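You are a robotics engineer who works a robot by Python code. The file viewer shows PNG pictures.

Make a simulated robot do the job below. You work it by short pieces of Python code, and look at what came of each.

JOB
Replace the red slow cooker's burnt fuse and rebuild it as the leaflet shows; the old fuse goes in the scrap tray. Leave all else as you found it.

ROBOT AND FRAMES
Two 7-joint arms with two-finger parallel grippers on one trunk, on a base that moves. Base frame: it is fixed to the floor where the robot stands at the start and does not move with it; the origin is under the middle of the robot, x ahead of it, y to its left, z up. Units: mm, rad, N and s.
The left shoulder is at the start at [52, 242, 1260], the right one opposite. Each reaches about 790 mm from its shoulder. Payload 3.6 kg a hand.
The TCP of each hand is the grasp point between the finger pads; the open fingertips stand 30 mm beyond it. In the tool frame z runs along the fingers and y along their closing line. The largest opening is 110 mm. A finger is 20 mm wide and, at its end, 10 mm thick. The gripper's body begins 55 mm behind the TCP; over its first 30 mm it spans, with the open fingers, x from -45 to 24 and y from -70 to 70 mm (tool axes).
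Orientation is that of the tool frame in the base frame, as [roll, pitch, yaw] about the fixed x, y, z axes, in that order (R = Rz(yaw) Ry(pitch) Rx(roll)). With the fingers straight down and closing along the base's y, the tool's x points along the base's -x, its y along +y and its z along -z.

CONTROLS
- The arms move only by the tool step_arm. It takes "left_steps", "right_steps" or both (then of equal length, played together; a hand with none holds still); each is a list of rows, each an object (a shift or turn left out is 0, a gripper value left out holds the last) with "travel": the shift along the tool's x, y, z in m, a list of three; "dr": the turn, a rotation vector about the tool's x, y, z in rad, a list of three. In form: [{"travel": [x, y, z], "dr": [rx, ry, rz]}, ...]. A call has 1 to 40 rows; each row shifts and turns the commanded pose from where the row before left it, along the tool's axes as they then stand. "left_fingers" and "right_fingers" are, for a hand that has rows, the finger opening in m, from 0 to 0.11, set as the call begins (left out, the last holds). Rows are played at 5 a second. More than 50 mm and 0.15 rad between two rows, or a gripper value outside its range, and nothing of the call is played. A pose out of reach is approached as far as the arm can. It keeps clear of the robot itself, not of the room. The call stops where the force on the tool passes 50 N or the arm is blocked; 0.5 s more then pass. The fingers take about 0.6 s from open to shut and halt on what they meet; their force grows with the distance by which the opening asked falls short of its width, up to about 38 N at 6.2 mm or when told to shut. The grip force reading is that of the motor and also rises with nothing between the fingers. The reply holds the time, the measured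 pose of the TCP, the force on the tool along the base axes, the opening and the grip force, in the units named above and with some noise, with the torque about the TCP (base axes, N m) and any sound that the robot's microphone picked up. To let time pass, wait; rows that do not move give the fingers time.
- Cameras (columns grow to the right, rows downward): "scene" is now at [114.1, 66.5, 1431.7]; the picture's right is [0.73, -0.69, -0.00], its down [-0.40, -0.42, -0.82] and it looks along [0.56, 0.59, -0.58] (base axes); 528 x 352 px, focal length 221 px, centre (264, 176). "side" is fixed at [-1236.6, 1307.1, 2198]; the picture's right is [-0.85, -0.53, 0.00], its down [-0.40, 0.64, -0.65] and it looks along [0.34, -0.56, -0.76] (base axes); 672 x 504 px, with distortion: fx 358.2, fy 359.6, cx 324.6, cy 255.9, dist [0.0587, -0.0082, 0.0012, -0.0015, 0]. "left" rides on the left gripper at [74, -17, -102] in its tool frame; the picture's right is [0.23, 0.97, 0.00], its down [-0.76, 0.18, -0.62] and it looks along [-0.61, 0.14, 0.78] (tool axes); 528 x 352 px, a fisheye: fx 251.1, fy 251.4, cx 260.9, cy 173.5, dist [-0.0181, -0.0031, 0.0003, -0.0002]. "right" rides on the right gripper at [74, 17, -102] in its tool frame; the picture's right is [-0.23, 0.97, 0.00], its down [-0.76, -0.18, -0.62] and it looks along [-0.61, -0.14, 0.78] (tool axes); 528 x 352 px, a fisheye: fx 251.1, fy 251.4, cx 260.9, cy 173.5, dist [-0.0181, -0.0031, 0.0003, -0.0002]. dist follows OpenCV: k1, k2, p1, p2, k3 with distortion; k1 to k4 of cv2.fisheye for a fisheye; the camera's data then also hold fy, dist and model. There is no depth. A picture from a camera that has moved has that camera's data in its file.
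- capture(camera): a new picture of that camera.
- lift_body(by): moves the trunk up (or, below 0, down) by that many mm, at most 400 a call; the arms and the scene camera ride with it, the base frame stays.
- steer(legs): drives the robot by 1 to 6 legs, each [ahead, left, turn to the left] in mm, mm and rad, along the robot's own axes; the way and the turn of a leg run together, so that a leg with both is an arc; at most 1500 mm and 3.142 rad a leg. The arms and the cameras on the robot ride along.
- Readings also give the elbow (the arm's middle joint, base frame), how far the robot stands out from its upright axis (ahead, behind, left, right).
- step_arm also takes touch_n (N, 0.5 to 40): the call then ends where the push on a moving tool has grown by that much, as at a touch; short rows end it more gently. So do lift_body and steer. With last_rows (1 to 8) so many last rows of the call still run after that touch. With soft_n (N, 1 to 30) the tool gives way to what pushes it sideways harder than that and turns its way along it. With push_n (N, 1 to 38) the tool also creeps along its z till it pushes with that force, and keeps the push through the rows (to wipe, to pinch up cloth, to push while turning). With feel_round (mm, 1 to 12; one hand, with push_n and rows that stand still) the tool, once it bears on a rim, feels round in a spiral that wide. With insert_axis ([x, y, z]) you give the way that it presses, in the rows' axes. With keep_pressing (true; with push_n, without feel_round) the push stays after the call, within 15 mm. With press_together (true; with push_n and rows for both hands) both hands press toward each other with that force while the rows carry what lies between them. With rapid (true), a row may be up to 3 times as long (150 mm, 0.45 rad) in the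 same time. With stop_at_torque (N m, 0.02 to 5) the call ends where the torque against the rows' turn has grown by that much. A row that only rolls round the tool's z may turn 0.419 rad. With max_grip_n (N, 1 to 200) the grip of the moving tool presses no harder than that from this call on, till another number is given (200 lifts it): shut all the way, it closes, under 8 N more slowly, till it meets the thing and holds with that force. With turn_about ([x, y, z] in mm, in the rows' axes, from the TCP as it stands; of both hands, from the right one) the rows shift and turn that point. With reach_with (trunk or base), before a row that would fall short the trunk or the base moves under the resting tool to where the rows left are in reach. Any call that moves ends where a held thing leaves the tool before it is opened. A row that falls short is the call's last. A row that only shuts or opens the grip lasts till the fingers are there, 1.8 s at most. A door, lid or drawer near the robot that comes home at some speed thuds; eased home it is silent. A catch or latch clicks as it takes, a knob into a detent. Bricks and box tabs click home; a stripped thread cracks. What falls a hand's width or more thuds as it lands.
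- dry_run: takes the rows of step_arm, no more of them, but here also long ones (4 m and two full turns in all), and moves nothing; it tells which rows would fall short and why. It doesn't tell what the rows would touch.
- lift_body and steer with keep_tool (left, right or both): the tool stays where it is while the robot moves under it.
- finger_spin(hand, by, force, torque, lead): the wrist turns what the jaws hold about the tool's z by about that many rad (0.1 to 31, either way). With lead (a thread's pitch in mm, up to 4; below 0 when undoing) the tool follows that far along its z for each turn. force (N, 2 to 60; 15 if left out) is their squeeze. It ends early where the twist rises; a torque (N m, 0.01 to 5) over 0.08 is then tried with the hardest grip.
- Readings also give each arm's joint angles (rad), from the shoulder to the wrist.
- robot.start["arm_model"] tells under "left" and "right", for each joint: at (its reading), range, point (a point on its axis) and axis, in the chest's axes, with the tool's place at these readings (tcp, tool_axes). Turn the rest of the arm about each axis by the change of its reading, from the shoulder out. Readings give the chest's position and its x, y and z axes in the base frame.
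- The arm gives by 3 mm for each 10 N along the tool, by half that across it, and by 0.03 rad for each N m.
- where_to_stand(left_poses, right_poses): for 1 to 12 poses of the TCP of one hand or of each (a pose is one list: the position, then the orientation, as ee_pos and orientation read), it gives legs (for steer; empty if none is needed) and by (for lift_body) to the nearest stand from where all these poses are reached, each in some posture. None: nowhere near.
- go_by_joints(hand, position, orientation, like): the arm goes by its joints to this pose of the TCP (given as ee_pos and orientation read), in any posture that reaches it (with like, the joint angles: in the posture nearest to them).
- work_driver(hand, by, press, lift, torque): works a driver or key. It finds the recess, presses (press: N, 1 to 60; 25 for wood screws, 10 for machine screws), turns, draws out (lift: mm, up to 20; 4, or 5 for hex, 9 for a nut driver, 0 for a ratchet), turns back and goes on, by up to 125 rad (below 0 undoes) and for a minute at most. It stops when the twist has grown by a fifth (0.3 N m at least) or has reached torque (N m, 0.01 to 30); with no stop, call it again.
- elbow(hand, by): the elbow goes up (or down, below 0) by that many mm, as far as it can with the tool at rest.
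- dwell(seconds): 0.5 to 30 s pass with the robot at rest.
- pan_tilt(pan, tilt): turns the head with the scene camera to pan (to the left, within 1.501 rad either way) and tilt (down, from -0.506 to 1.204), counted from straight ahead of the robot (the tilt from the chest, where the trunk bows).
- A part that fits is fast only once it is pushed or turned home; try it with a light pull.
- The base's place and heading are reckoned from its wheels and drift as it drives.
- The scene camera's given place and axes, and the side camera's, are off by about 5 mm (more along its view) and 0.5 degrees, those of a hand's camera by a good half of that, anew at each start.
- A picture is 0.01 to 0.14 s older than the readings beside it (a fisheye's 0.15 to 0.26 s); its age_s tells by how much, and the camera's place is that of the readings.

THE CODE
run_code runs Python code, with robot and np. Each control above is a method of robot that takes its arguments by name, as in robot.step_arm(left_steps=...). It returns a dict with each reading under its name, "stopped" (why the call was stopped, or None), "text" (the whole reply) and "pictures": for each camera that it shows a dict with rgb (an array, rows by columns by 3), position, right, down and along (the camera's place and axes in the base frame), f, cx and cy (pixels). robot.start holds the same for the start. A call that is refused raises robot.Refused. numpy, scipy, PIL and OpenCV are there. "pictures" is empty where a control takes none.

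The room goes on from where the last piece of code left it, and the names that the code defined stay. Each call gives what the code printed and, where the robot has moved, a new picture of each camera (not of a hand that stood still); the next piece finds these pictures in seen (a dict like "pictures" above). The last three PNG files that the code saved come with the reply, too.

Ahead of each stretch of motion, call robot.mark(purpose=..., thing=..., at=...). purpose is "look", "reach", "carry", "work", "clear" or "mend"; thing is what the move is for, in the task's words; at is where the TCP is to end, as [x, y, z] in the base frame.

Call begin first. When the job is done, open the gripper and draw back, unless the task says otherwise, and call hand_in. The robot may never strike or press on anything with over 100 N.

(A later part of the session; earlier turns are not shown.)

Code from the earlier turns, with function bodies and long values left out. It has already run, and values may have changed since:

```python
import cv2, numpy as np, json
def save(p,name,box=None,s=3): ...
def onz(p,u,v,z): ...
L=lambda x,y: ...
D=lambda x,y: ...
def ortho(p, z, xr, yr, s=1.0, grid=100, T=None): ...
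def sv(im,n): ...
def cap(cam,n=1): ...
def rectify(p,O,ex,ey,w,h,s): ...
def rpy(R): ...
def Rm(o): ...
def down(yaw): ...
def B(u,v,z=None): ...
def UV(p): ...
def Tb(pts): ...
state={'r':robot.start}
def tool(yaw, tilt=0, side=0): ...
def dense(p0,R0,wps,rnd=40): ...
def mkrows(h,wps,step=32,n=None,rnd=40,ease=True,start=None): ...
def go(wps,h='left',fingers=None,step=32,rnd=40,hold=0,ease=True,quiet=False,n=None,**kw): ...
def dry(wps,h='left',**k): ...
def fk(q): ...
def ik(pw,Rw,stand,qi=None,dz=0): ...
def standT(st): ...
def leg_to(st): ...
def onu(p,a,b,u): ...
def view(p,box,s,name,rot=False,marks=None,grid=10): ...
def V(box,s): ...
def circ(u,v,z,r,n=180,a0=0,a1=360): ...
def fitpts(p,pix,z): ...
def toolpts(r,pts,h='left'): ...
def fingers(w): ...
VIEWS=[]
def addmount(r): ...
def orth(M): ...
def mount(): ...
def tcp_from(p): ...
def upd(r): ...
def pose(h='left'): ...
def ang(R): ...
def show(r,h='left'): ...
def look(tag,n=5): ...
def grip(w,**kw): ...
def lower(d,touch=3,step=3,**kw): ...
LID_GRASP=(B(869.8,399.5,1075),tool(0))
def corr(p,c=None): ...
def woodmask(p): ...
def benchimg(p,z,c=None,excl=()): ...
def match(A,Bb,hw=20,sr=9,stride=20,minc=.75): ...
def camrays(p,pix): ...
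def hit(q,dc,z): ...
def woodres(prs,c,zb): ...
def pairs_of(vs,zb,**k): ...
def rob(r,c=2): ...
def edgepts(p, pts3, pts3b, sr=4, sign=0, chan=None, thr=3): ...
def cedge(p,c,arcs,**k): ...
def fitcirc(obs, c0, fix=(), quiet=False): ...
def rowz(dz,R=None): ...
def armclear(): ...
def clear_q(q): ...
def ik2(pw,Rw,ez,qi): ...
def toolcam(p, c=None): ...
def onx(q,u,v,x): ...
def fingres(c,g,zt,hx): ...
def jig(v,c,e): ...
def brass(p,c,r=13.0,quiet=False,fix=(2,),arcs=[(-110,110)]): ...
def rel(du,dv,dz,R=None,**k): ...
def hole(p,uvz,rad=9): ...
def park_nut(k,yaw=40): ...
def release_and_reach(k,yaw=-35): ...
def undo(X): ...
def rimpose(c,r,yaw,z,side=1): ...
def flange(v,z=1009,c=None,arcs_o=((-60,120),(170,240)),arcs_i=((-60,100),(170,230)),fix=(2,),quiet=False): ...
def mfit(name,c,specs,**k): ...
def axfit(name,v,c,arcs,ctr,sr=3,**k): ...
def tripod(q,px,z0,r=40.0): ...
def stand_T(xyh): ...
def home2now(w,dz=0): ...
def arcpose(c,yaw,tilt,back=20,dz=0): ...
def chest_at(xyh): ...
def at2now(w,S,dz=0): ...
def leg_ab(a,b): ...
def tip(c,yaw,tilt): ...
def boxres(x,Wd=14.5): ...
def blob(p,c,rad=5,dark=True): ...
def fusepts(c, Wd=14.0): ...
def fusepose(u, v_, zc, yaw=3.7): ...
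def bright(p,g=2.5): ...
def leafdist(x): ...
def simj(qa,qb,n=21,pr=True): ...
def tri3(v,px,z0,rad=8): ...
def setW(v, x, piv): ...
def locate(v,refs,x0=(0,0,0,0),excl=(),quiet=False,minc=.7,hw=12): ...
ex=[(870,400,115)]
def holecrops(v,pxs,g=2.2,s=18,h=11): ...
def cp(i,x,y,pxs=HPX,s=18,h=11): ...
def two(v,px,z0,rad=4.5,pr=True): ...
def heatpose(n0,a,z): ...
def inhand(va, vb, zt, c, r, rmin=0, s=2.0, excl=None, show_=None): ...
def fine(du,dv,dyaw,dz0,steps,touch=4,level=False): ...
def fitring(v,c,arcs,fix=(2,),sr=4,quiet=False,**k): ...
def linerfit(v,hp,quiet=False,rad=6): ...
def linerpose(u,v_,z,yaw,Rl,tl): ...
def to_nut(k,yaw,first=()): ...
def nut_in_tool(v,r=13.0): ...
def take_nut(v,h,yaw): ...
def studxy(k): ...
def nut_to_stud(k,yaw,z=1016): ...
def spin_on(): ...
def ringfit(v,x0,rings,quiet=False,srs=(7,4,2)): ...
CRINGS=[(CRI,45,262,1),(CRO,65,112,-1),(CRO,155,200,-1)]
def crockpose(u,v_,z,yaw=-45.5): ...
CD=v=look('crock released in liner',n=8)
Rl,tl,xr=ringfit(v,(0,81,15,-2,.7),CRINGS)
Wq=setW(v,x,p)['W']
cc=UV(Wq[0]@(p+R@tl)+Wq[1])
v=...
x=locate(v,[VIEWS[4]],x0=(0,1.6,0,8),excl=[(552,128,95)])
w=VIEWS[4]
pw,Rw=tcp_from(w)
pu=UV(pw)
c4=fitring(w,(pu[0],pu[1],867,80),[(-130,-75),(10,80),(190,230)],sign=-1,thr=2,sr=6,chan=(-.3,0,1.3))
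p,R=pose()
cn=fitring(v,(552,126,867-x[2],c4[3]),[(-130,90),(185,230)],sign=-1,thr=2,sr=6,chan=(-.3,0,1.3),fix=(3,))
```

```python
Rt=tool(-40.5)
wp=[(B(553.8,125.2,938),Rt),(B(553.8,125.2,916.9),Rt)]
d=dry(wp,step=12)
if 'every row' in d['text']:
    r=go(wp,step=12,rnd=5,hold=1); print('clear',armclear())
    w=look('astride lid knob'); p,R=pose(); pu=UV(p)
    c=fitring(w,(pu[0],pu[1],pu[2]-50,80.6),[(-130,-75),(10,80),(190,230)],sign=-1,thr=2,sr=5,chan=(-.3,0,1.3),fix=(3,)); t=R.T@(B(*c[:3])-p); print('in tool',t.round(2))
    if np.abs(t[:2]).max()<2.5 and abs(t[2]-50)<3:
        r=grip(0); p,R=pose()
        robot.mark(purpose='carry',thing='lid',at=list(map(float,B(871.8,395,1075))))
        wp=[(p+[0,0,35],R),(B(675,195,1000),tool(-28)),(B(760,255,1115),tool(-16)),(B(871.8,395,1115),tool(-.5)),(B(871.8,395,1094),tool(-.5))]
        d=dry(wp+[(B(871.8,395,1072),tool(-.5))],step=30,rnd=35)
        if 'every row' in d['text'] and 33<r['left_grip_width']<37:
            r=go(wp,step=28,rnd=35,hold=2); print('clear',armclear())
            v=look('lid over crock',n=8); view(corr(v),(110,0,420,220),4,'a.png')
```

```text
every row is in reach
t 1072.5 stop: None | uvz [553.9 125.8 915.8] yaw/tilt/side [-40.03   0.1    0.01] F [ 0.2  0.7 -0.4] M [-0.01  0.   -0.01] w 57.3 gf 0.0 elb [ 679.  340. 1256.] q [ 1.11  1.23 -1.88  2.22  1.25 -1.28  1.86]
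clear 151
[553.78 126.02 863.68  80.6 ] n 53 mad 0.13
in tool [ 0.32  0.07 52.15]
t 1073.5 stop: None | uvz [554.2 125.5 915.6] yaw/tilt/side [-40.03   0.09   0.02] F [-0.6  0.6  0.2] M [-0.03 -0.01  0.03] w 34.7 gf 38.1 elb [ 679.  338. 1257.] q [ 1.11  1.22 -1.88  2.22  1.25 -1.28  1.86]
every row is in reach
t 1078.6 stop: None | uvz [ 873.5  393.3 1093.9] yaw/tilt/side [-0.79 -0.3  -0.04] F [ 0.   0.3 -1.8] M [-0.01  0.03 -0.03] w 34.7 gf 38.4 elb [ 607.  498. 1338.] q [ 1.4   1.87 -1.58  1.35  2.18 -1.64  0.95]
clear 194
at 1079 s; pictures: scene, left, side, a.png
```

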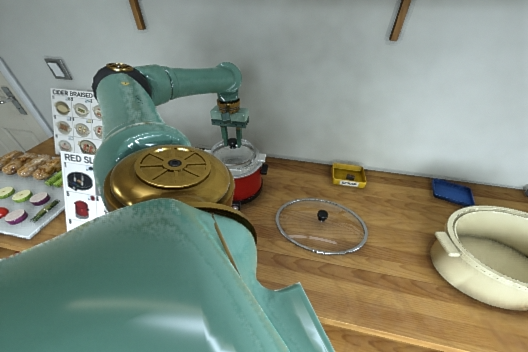

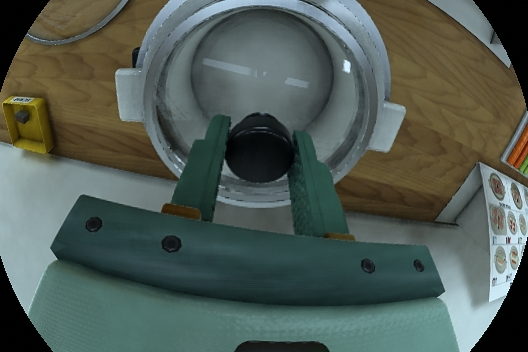

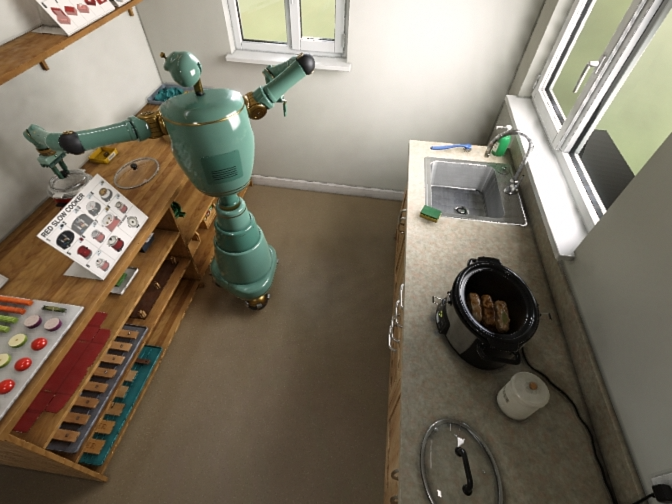

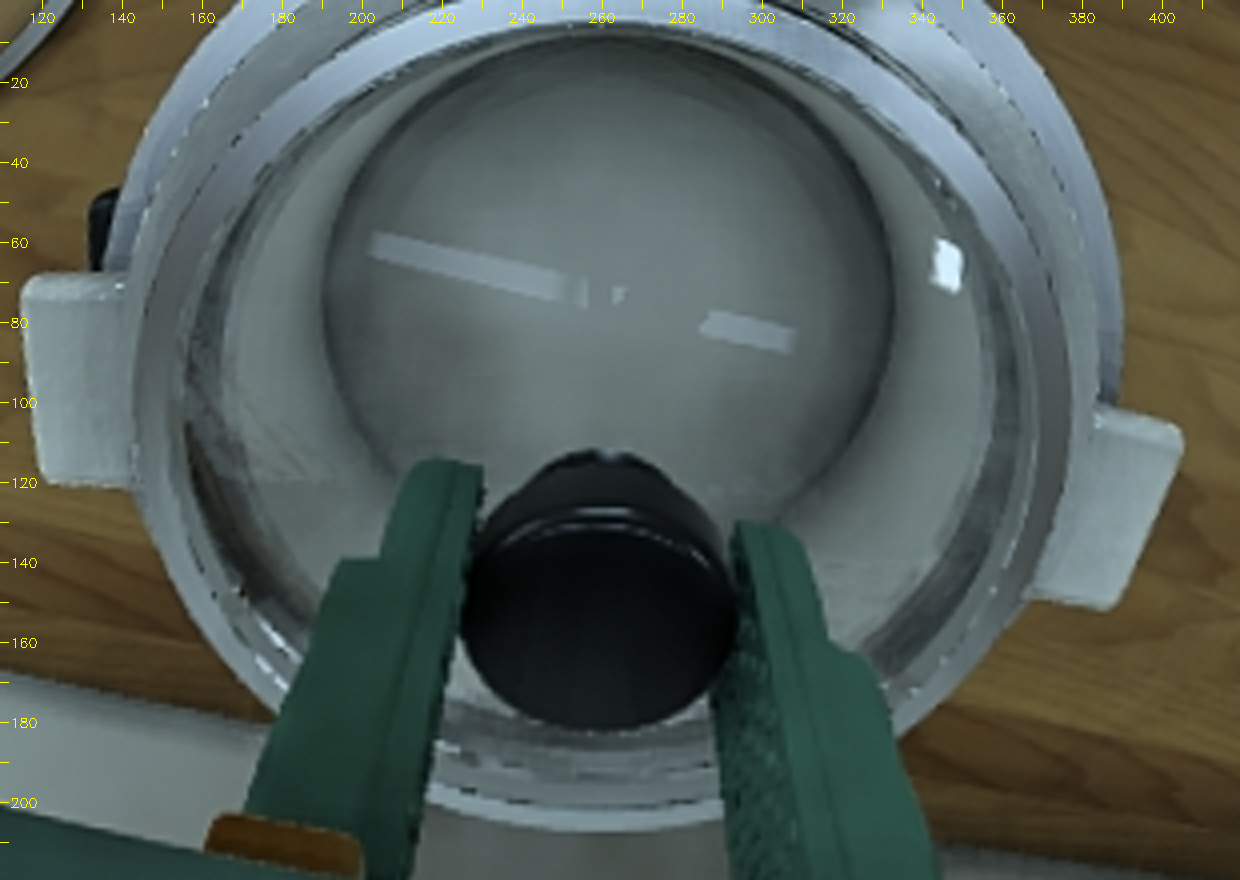

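```python
p,R=pose(); q=corr(v); f=V((110,0),4); print('lid centre',UV(p+R@[.3,.1,51]).round(2))
c=fitring(v,(872,395,1010,106.5),[(105,150),(215,255)],sign=-1,thr=2,fix=(3,),chan=(0,0,1)); zf=c[2]
c=fitring(v,(872,395,zf+18,92),[(110,160),(205,255)],sign=0,thr=1.5,sr=3,fix=(2,3))
hc=[f(23,285),f(41,486),f(1185,432),f(1112,611)]
for z in (1026,1028,1030):
    X=np.array([UV(onz(q,*a,z))[:2] for a in hc]); d_=X[2:].mean(0)-X[:2].mean(0); print(z,'handles centre',X.mean(0).round(2),'span',np.linalg.norm(d_).round(1),'angle',np.degrees(np.arctan2(-d_[0],d_[1])).round(2))
w=VIEWS[1]; X=np.array([UV(onz(corr(w),a[0]/2-.25,a[1]/2-.25,1028))[:2] for a in [(260,132),(265,219),(770,202),(738,283)]]); d_=X[2:].mean(0)-X[:2].mean(0); print('before: handles centre',X.mean(0).round(2),np.linalg.norm(d_).round(1),np.degrees(np.arctan2(-d_[0],d_[1])).round(2))
fitring(w,(870,400,1028,92),[(110,150),(215,255),(-30,30)],sign=-1,thr=1.5,sr=3,fix=(3,))
x=locate(v,[VIEWS[1]],x0=(-2.5,5,0,8),excl=ex)
x=locate(v,[CD],x0=(0,0,0,0),excl=ex)
view(q,(110,0,420,220),4,'a.png',marks=[(circ(*c),(255,0,0))])
```

```text
lid centre [ 872.95  393.39 1042.91]
[ 871.83  395.18 1008.57  106.5 ] n 27 mad 0.1
[ 870.14  394.39 1026.57   92.  ] n 27 mad 0.28
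1026 handles centre [870.81 394.05] span 226.1 angle 4.42
1028 handles centre [869.97 393.86] span 223.4 angle 4.42
1030 handles centre [869.14 393.68] span 220.7 angle 4.42
before: handles centre [869.6 400.6] 223.2 4.03
[ 870.82  401.06 1026.58   92.  ] n 49 mad 0.36
offset [-1.58  5.5  -0.34  7.78] sd [0.01 0.02 0.02 0.03] n 289 mad mm 0.1 | tcp in ref frame [ 871.94  398.81 1093.56] yaw -0.34
no match
at 1079 s; pictures: a.png
```

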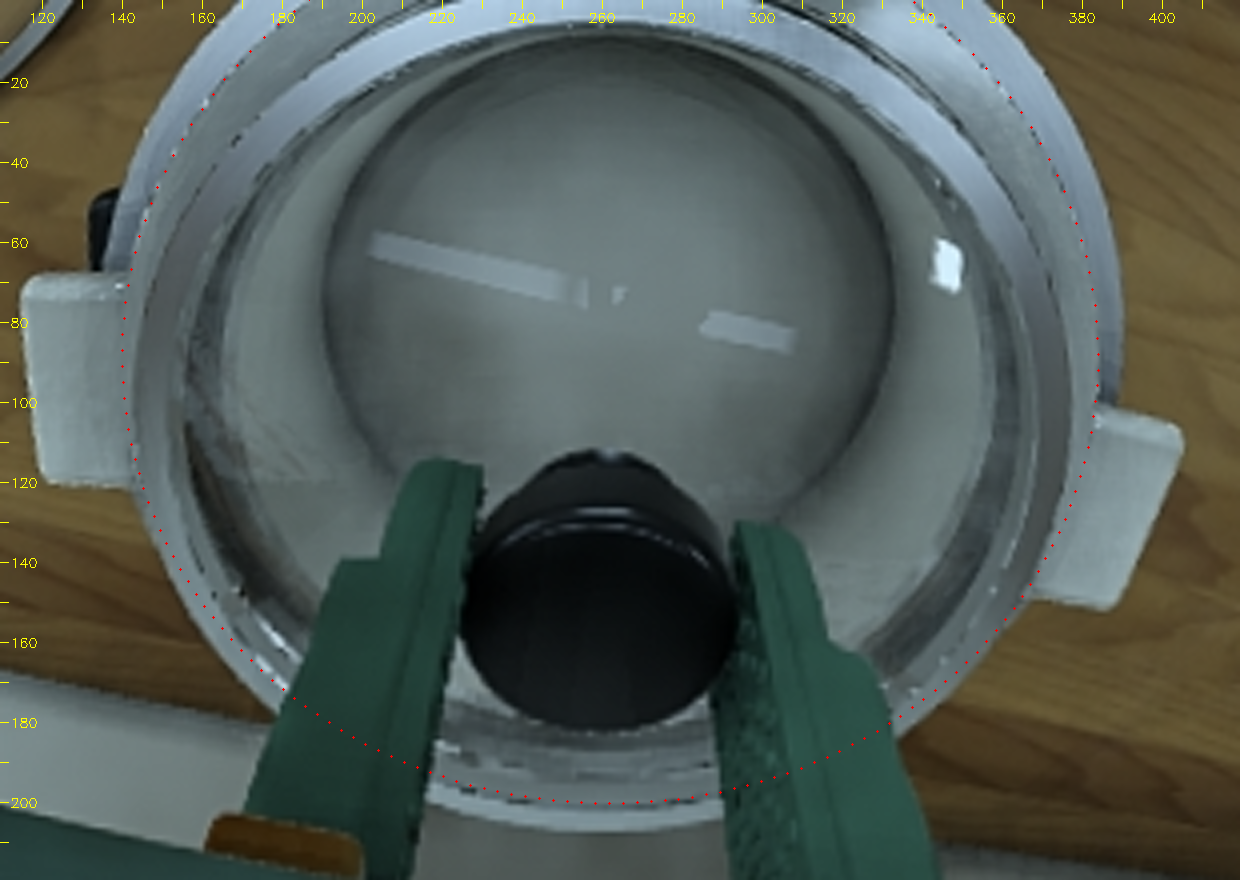

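```python
r=fine(-2.3,.9,0,-4,[2.5]*2+[1.6]*9,touch=3.5,level=True); print('clear',armclear())
v=look('lid lowered',n=8); x=locate(v,[VIEWS[1]],x0=x if x is not None else (-1.6,5.5,0,8),excl=ex); print(UV(LID_GRASP[0]))
view(corr(v),(110,0,420,220),4,'a.png')
```

```text
t 1081.6 stop: stopped in row 12 (left hand): the force on the tool changed by as much as was asked; the commanded pose now lies on the row's line, as far along as the tool got | uvz [ 872.8  396.  1074.4] yaw/tilt/side [-0.86  0.27 -0.03] F [ 1.3  0.3 -1.2] M [-0.05  0.    0.01] w 34.7 gf 38.3 elb [ 608.  499. 1334.] q [ 1.47  1.86 -1.69  1.35  2.14 -1.57  0.93]
  >> stopped in row 12 (left hand): the force on the tool changed by as much as was asked; the commanded pose now lies on the row's line, as far along as the tool got
sunk 19.5
clear 186
offset [-3.78  4.27 -0.63  7.88] sd [0.01 0.01 0.01 0.02] n 228 mad mm 0.08 | tcp in ref frame [ 869.06  400.23 1073.8 ] yaw -0.4
[ 869.8  399.5 1075. ]
at 1082 s; pictures: scene, left, side, a.png
```

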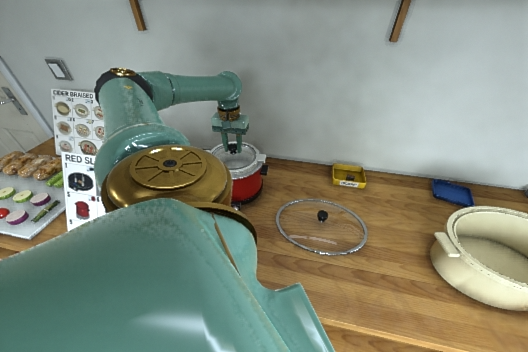

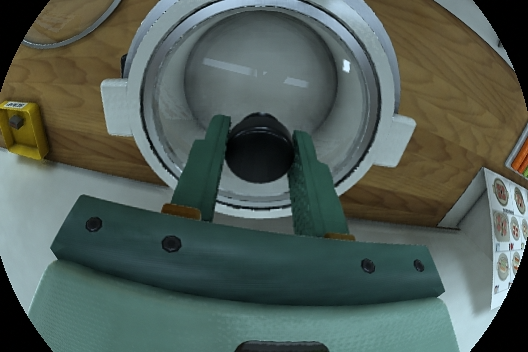

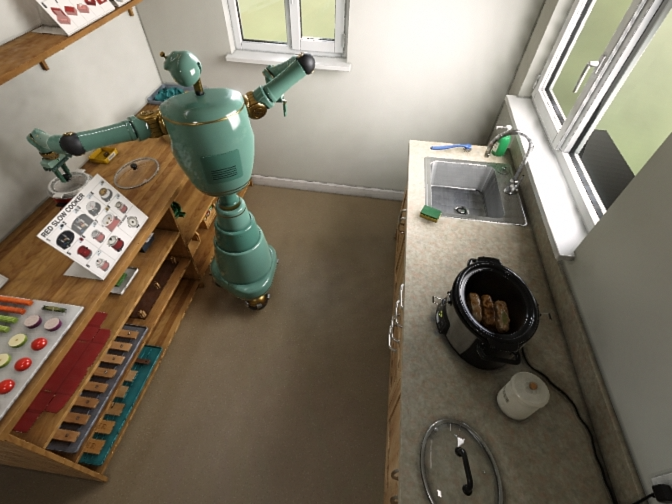

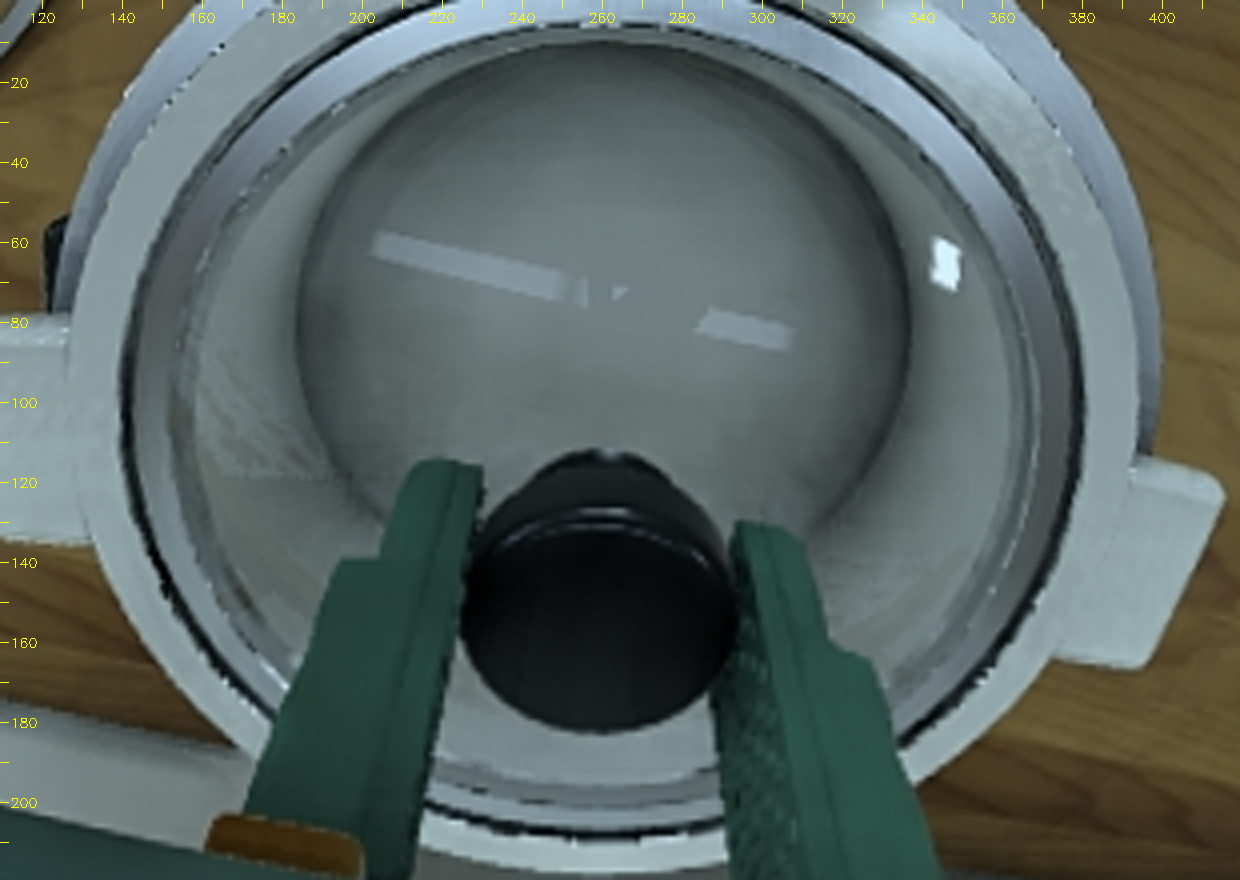

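```python
p,R=pose()
robot.mark(purpose='clear',thing='lid',at=list(map(float,B(790,350,1195))))
r=grip(64)
wp=[(p+[0,0,55],R),(B(790,350,1195),tool(-.5))]
d=dry(wp)
if 'every row' in d['text']:
    r=go(wp,step=30,rnd=25,hold=2,fingers=110); print('clear',armclear())
FIN=v=look('final',n=8); save(v,'a.png',s=2); save(VIEWS[0],'b.png',s=2)
pd=cap('side',5); p0=robot.start['pictures']['side']
sv(np.hstack([cv2.resize(np.asarray(a['rgb'])[60:330,0:260],None,fx=3,fy=3,interpolation=cv2.INTER_CUBIC) for a in (p0,pd)]),'c.png')
```

```text
t 1082.1 stop: None | uvz [ 871.1  393.7 1075.3] yaw/tilt/side [-0.75  0.3   0.06] F [0.9 0.8 0.4] M [-0.01  0.02  0.03] w 64.0 gf 0.0 elb [ 608.  499. 1334.] q [ 1.47  1.86 -1.69  1.35  2.14 -1.57  0.93]
every row is in reach
t 1084.2 stop: None | uvz [ 789.7  350.2 1195.6] yaw/tilt/side [-0.78  0.36  0.09] F [ 0.9 -0.2  0.4] M [-0.01  0.    0.02] w 109.8 gf 0.0 elb [ 563.  530. 1367.] q [ 1.35  2.06 -1.25  1.81  2.35 -1.97  1.41]
clear 164
at 1084 s; pictures: scene, left, side, a.png, b.png, c.png
```

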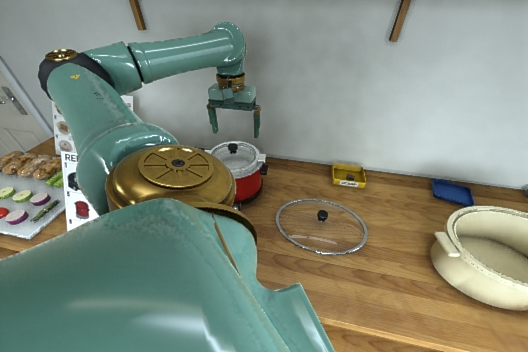

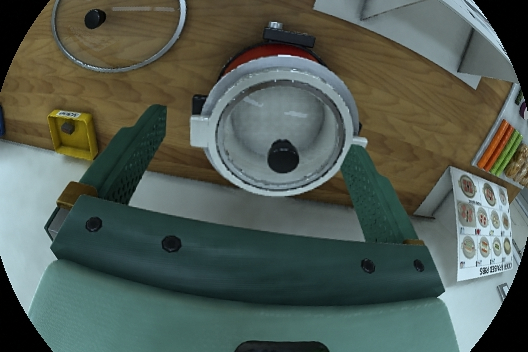

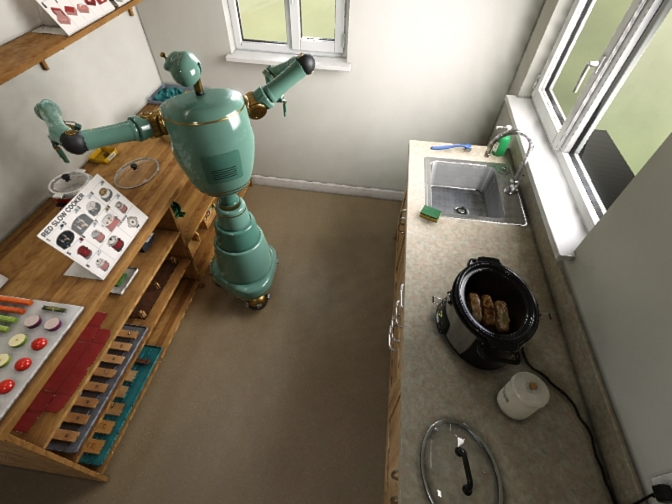

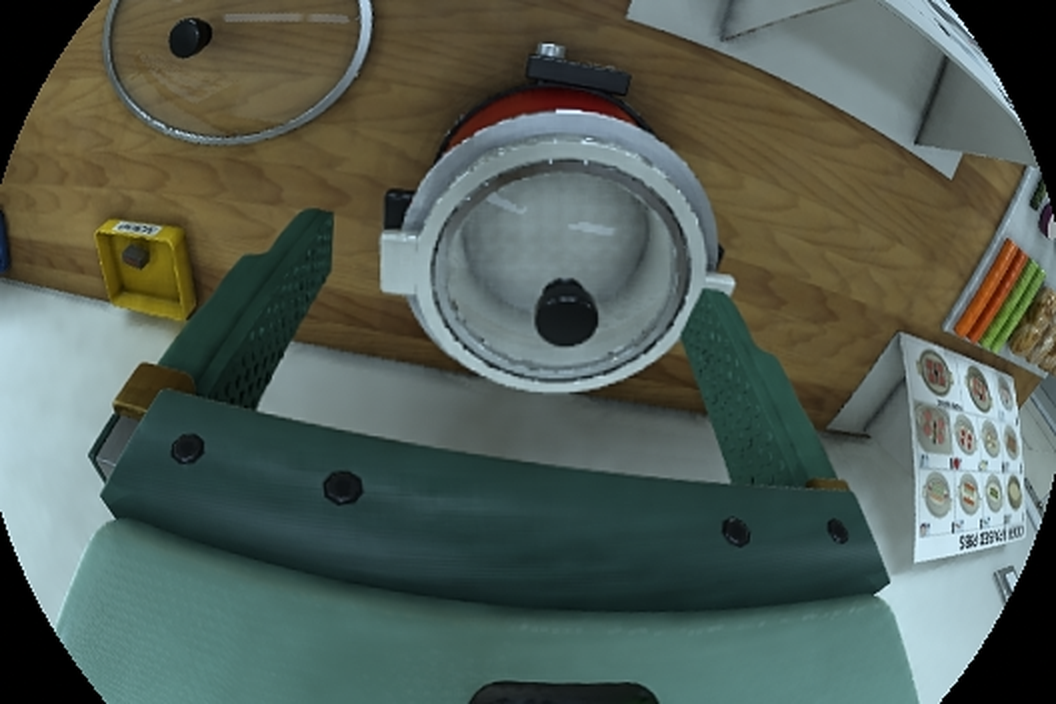

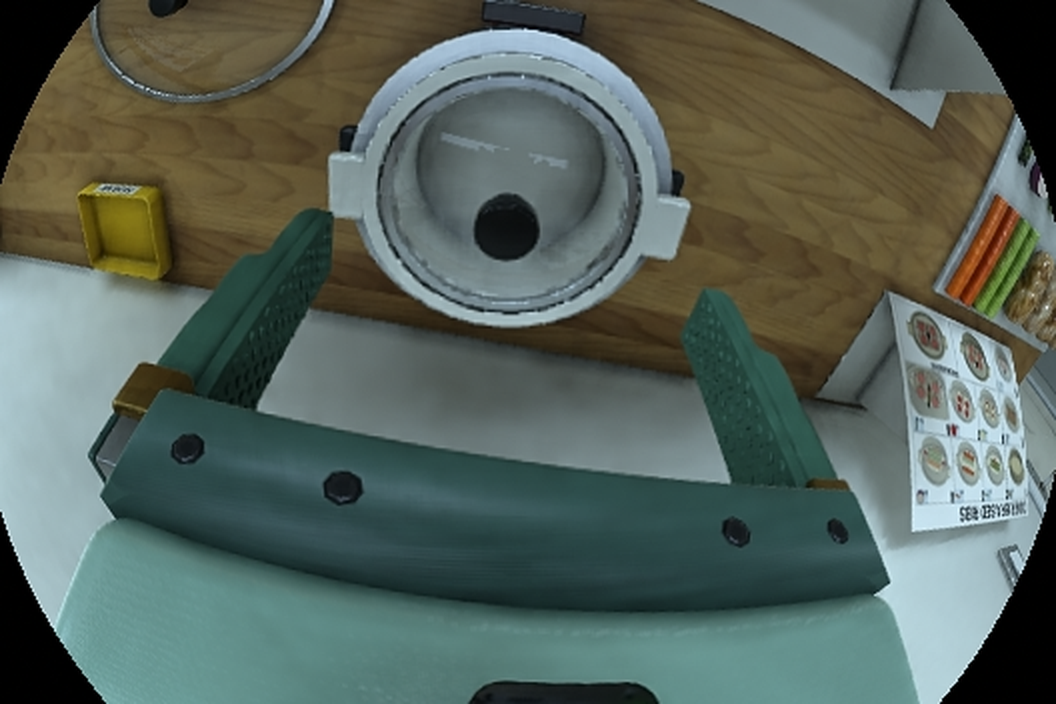

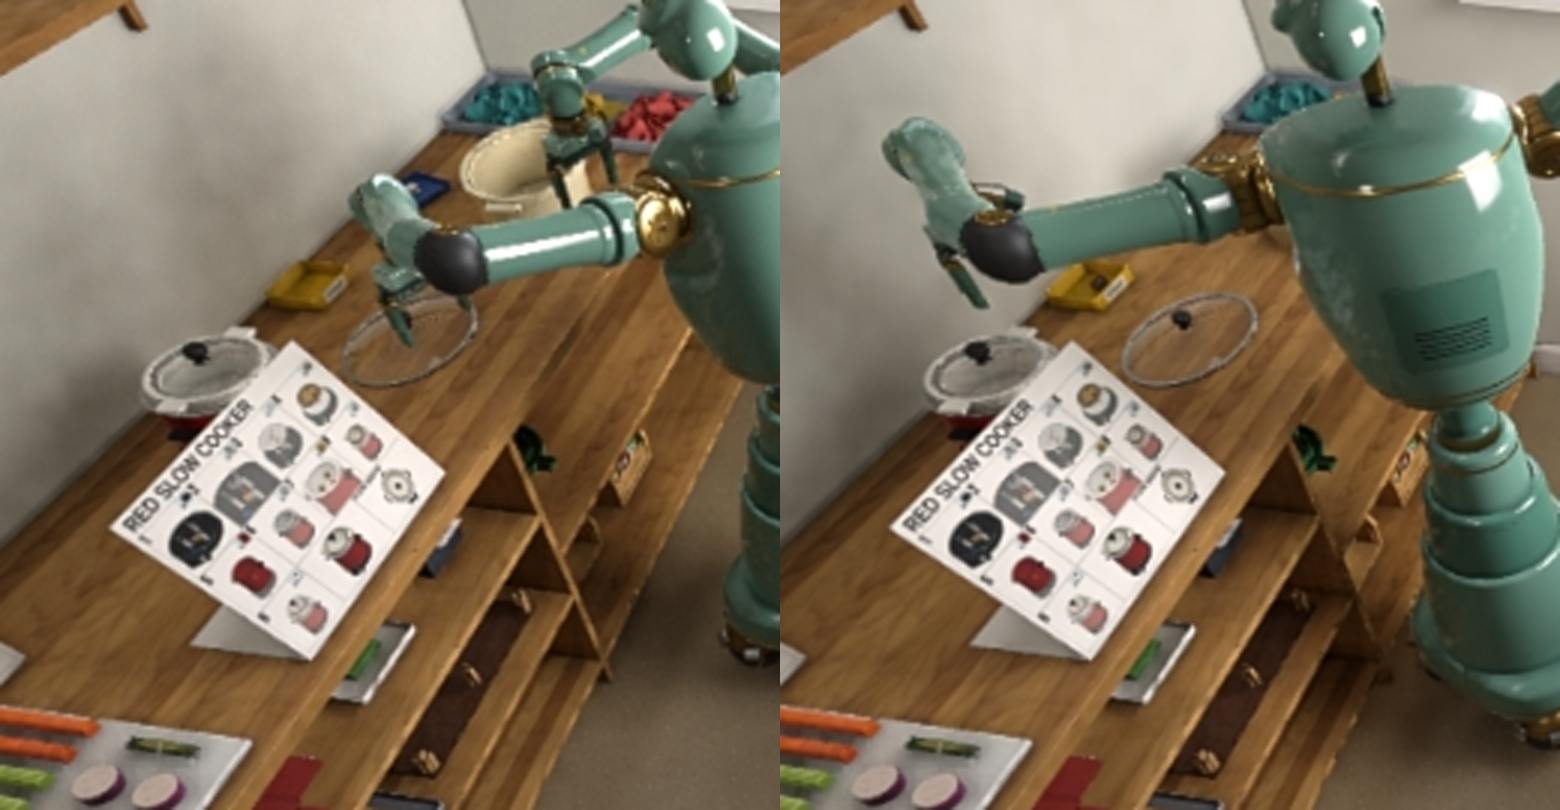

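```python
x=locate(FIN,[VIEWS[0],VIEWS[1]],x0=(-2.5,5,0,8),excl=ex); q=corr(setW(FIN,x,tcp_from(FIN)[0]))
mk=[(circ(870.3,400.4,1028,92,n=60),(255,0,0),2),(circ(870.3,400.4,1009,106.5,n=60),(0,255,0),2),(circ(870.3,400.4,1058,18,n=20),(255,255,0),2),(circ(870.3,400.4,1025,80.6,n=60),(0,128,255),2)]
view(q,(170,10,390,210),5,'a.png',marks=mk); view(corr(VIEWS[0]),(150,0,370,180),5,'b.png',marks=mk)
print(state['r']['left_grip_width'],state['r']['right_grip_width'],state['r']['left_contact_force'])
```

```text
offset [-2.17  6.11 -1.93  7.48] sd [0.03 0.05 0.1  0.13] n 121 mad mm 0.15 | tcp in ref frame [ 787.48  356.35 1193.64] yaw -0.35
109.8 109.8 [0.9, 0.1, 0.4]
at 1084 s; pictures: a.png, b.png
```

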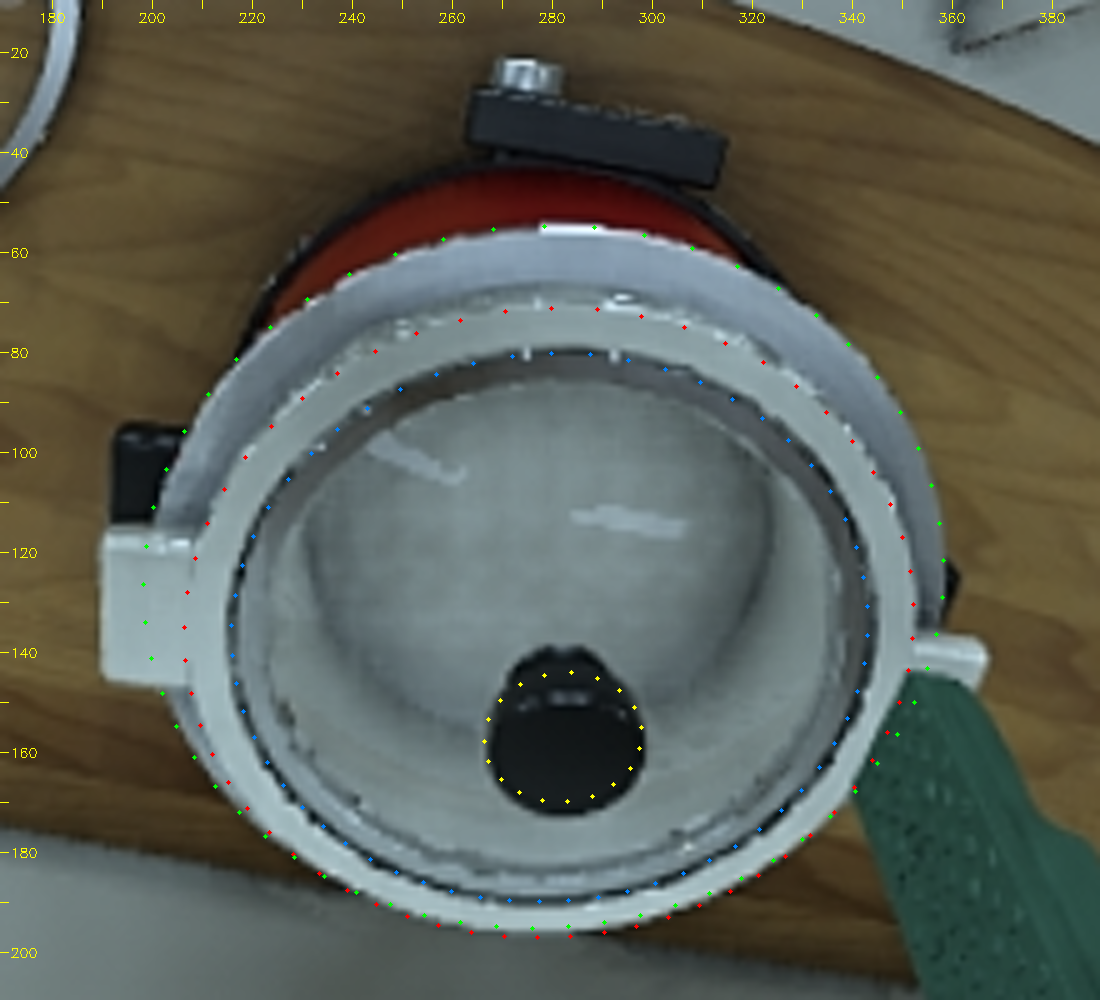

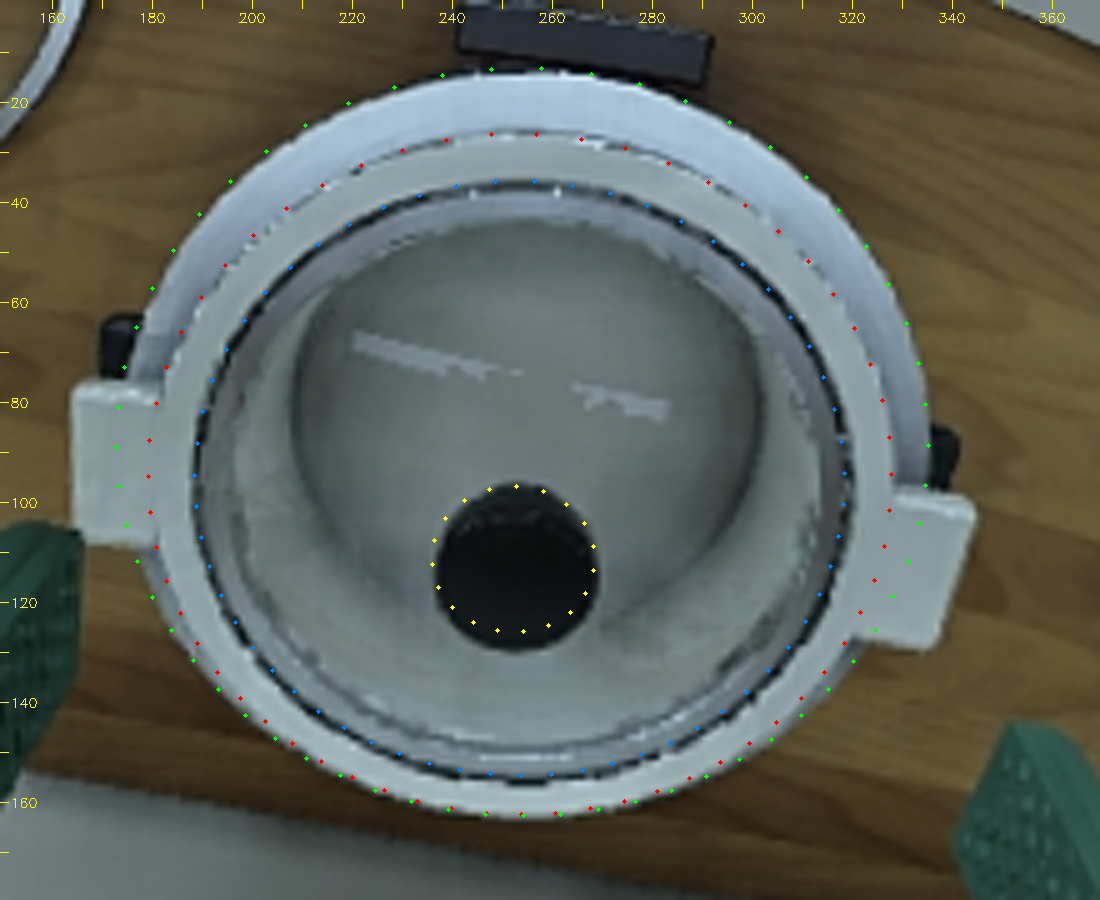

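Request:
hand_in()

```text
Handed in.
```

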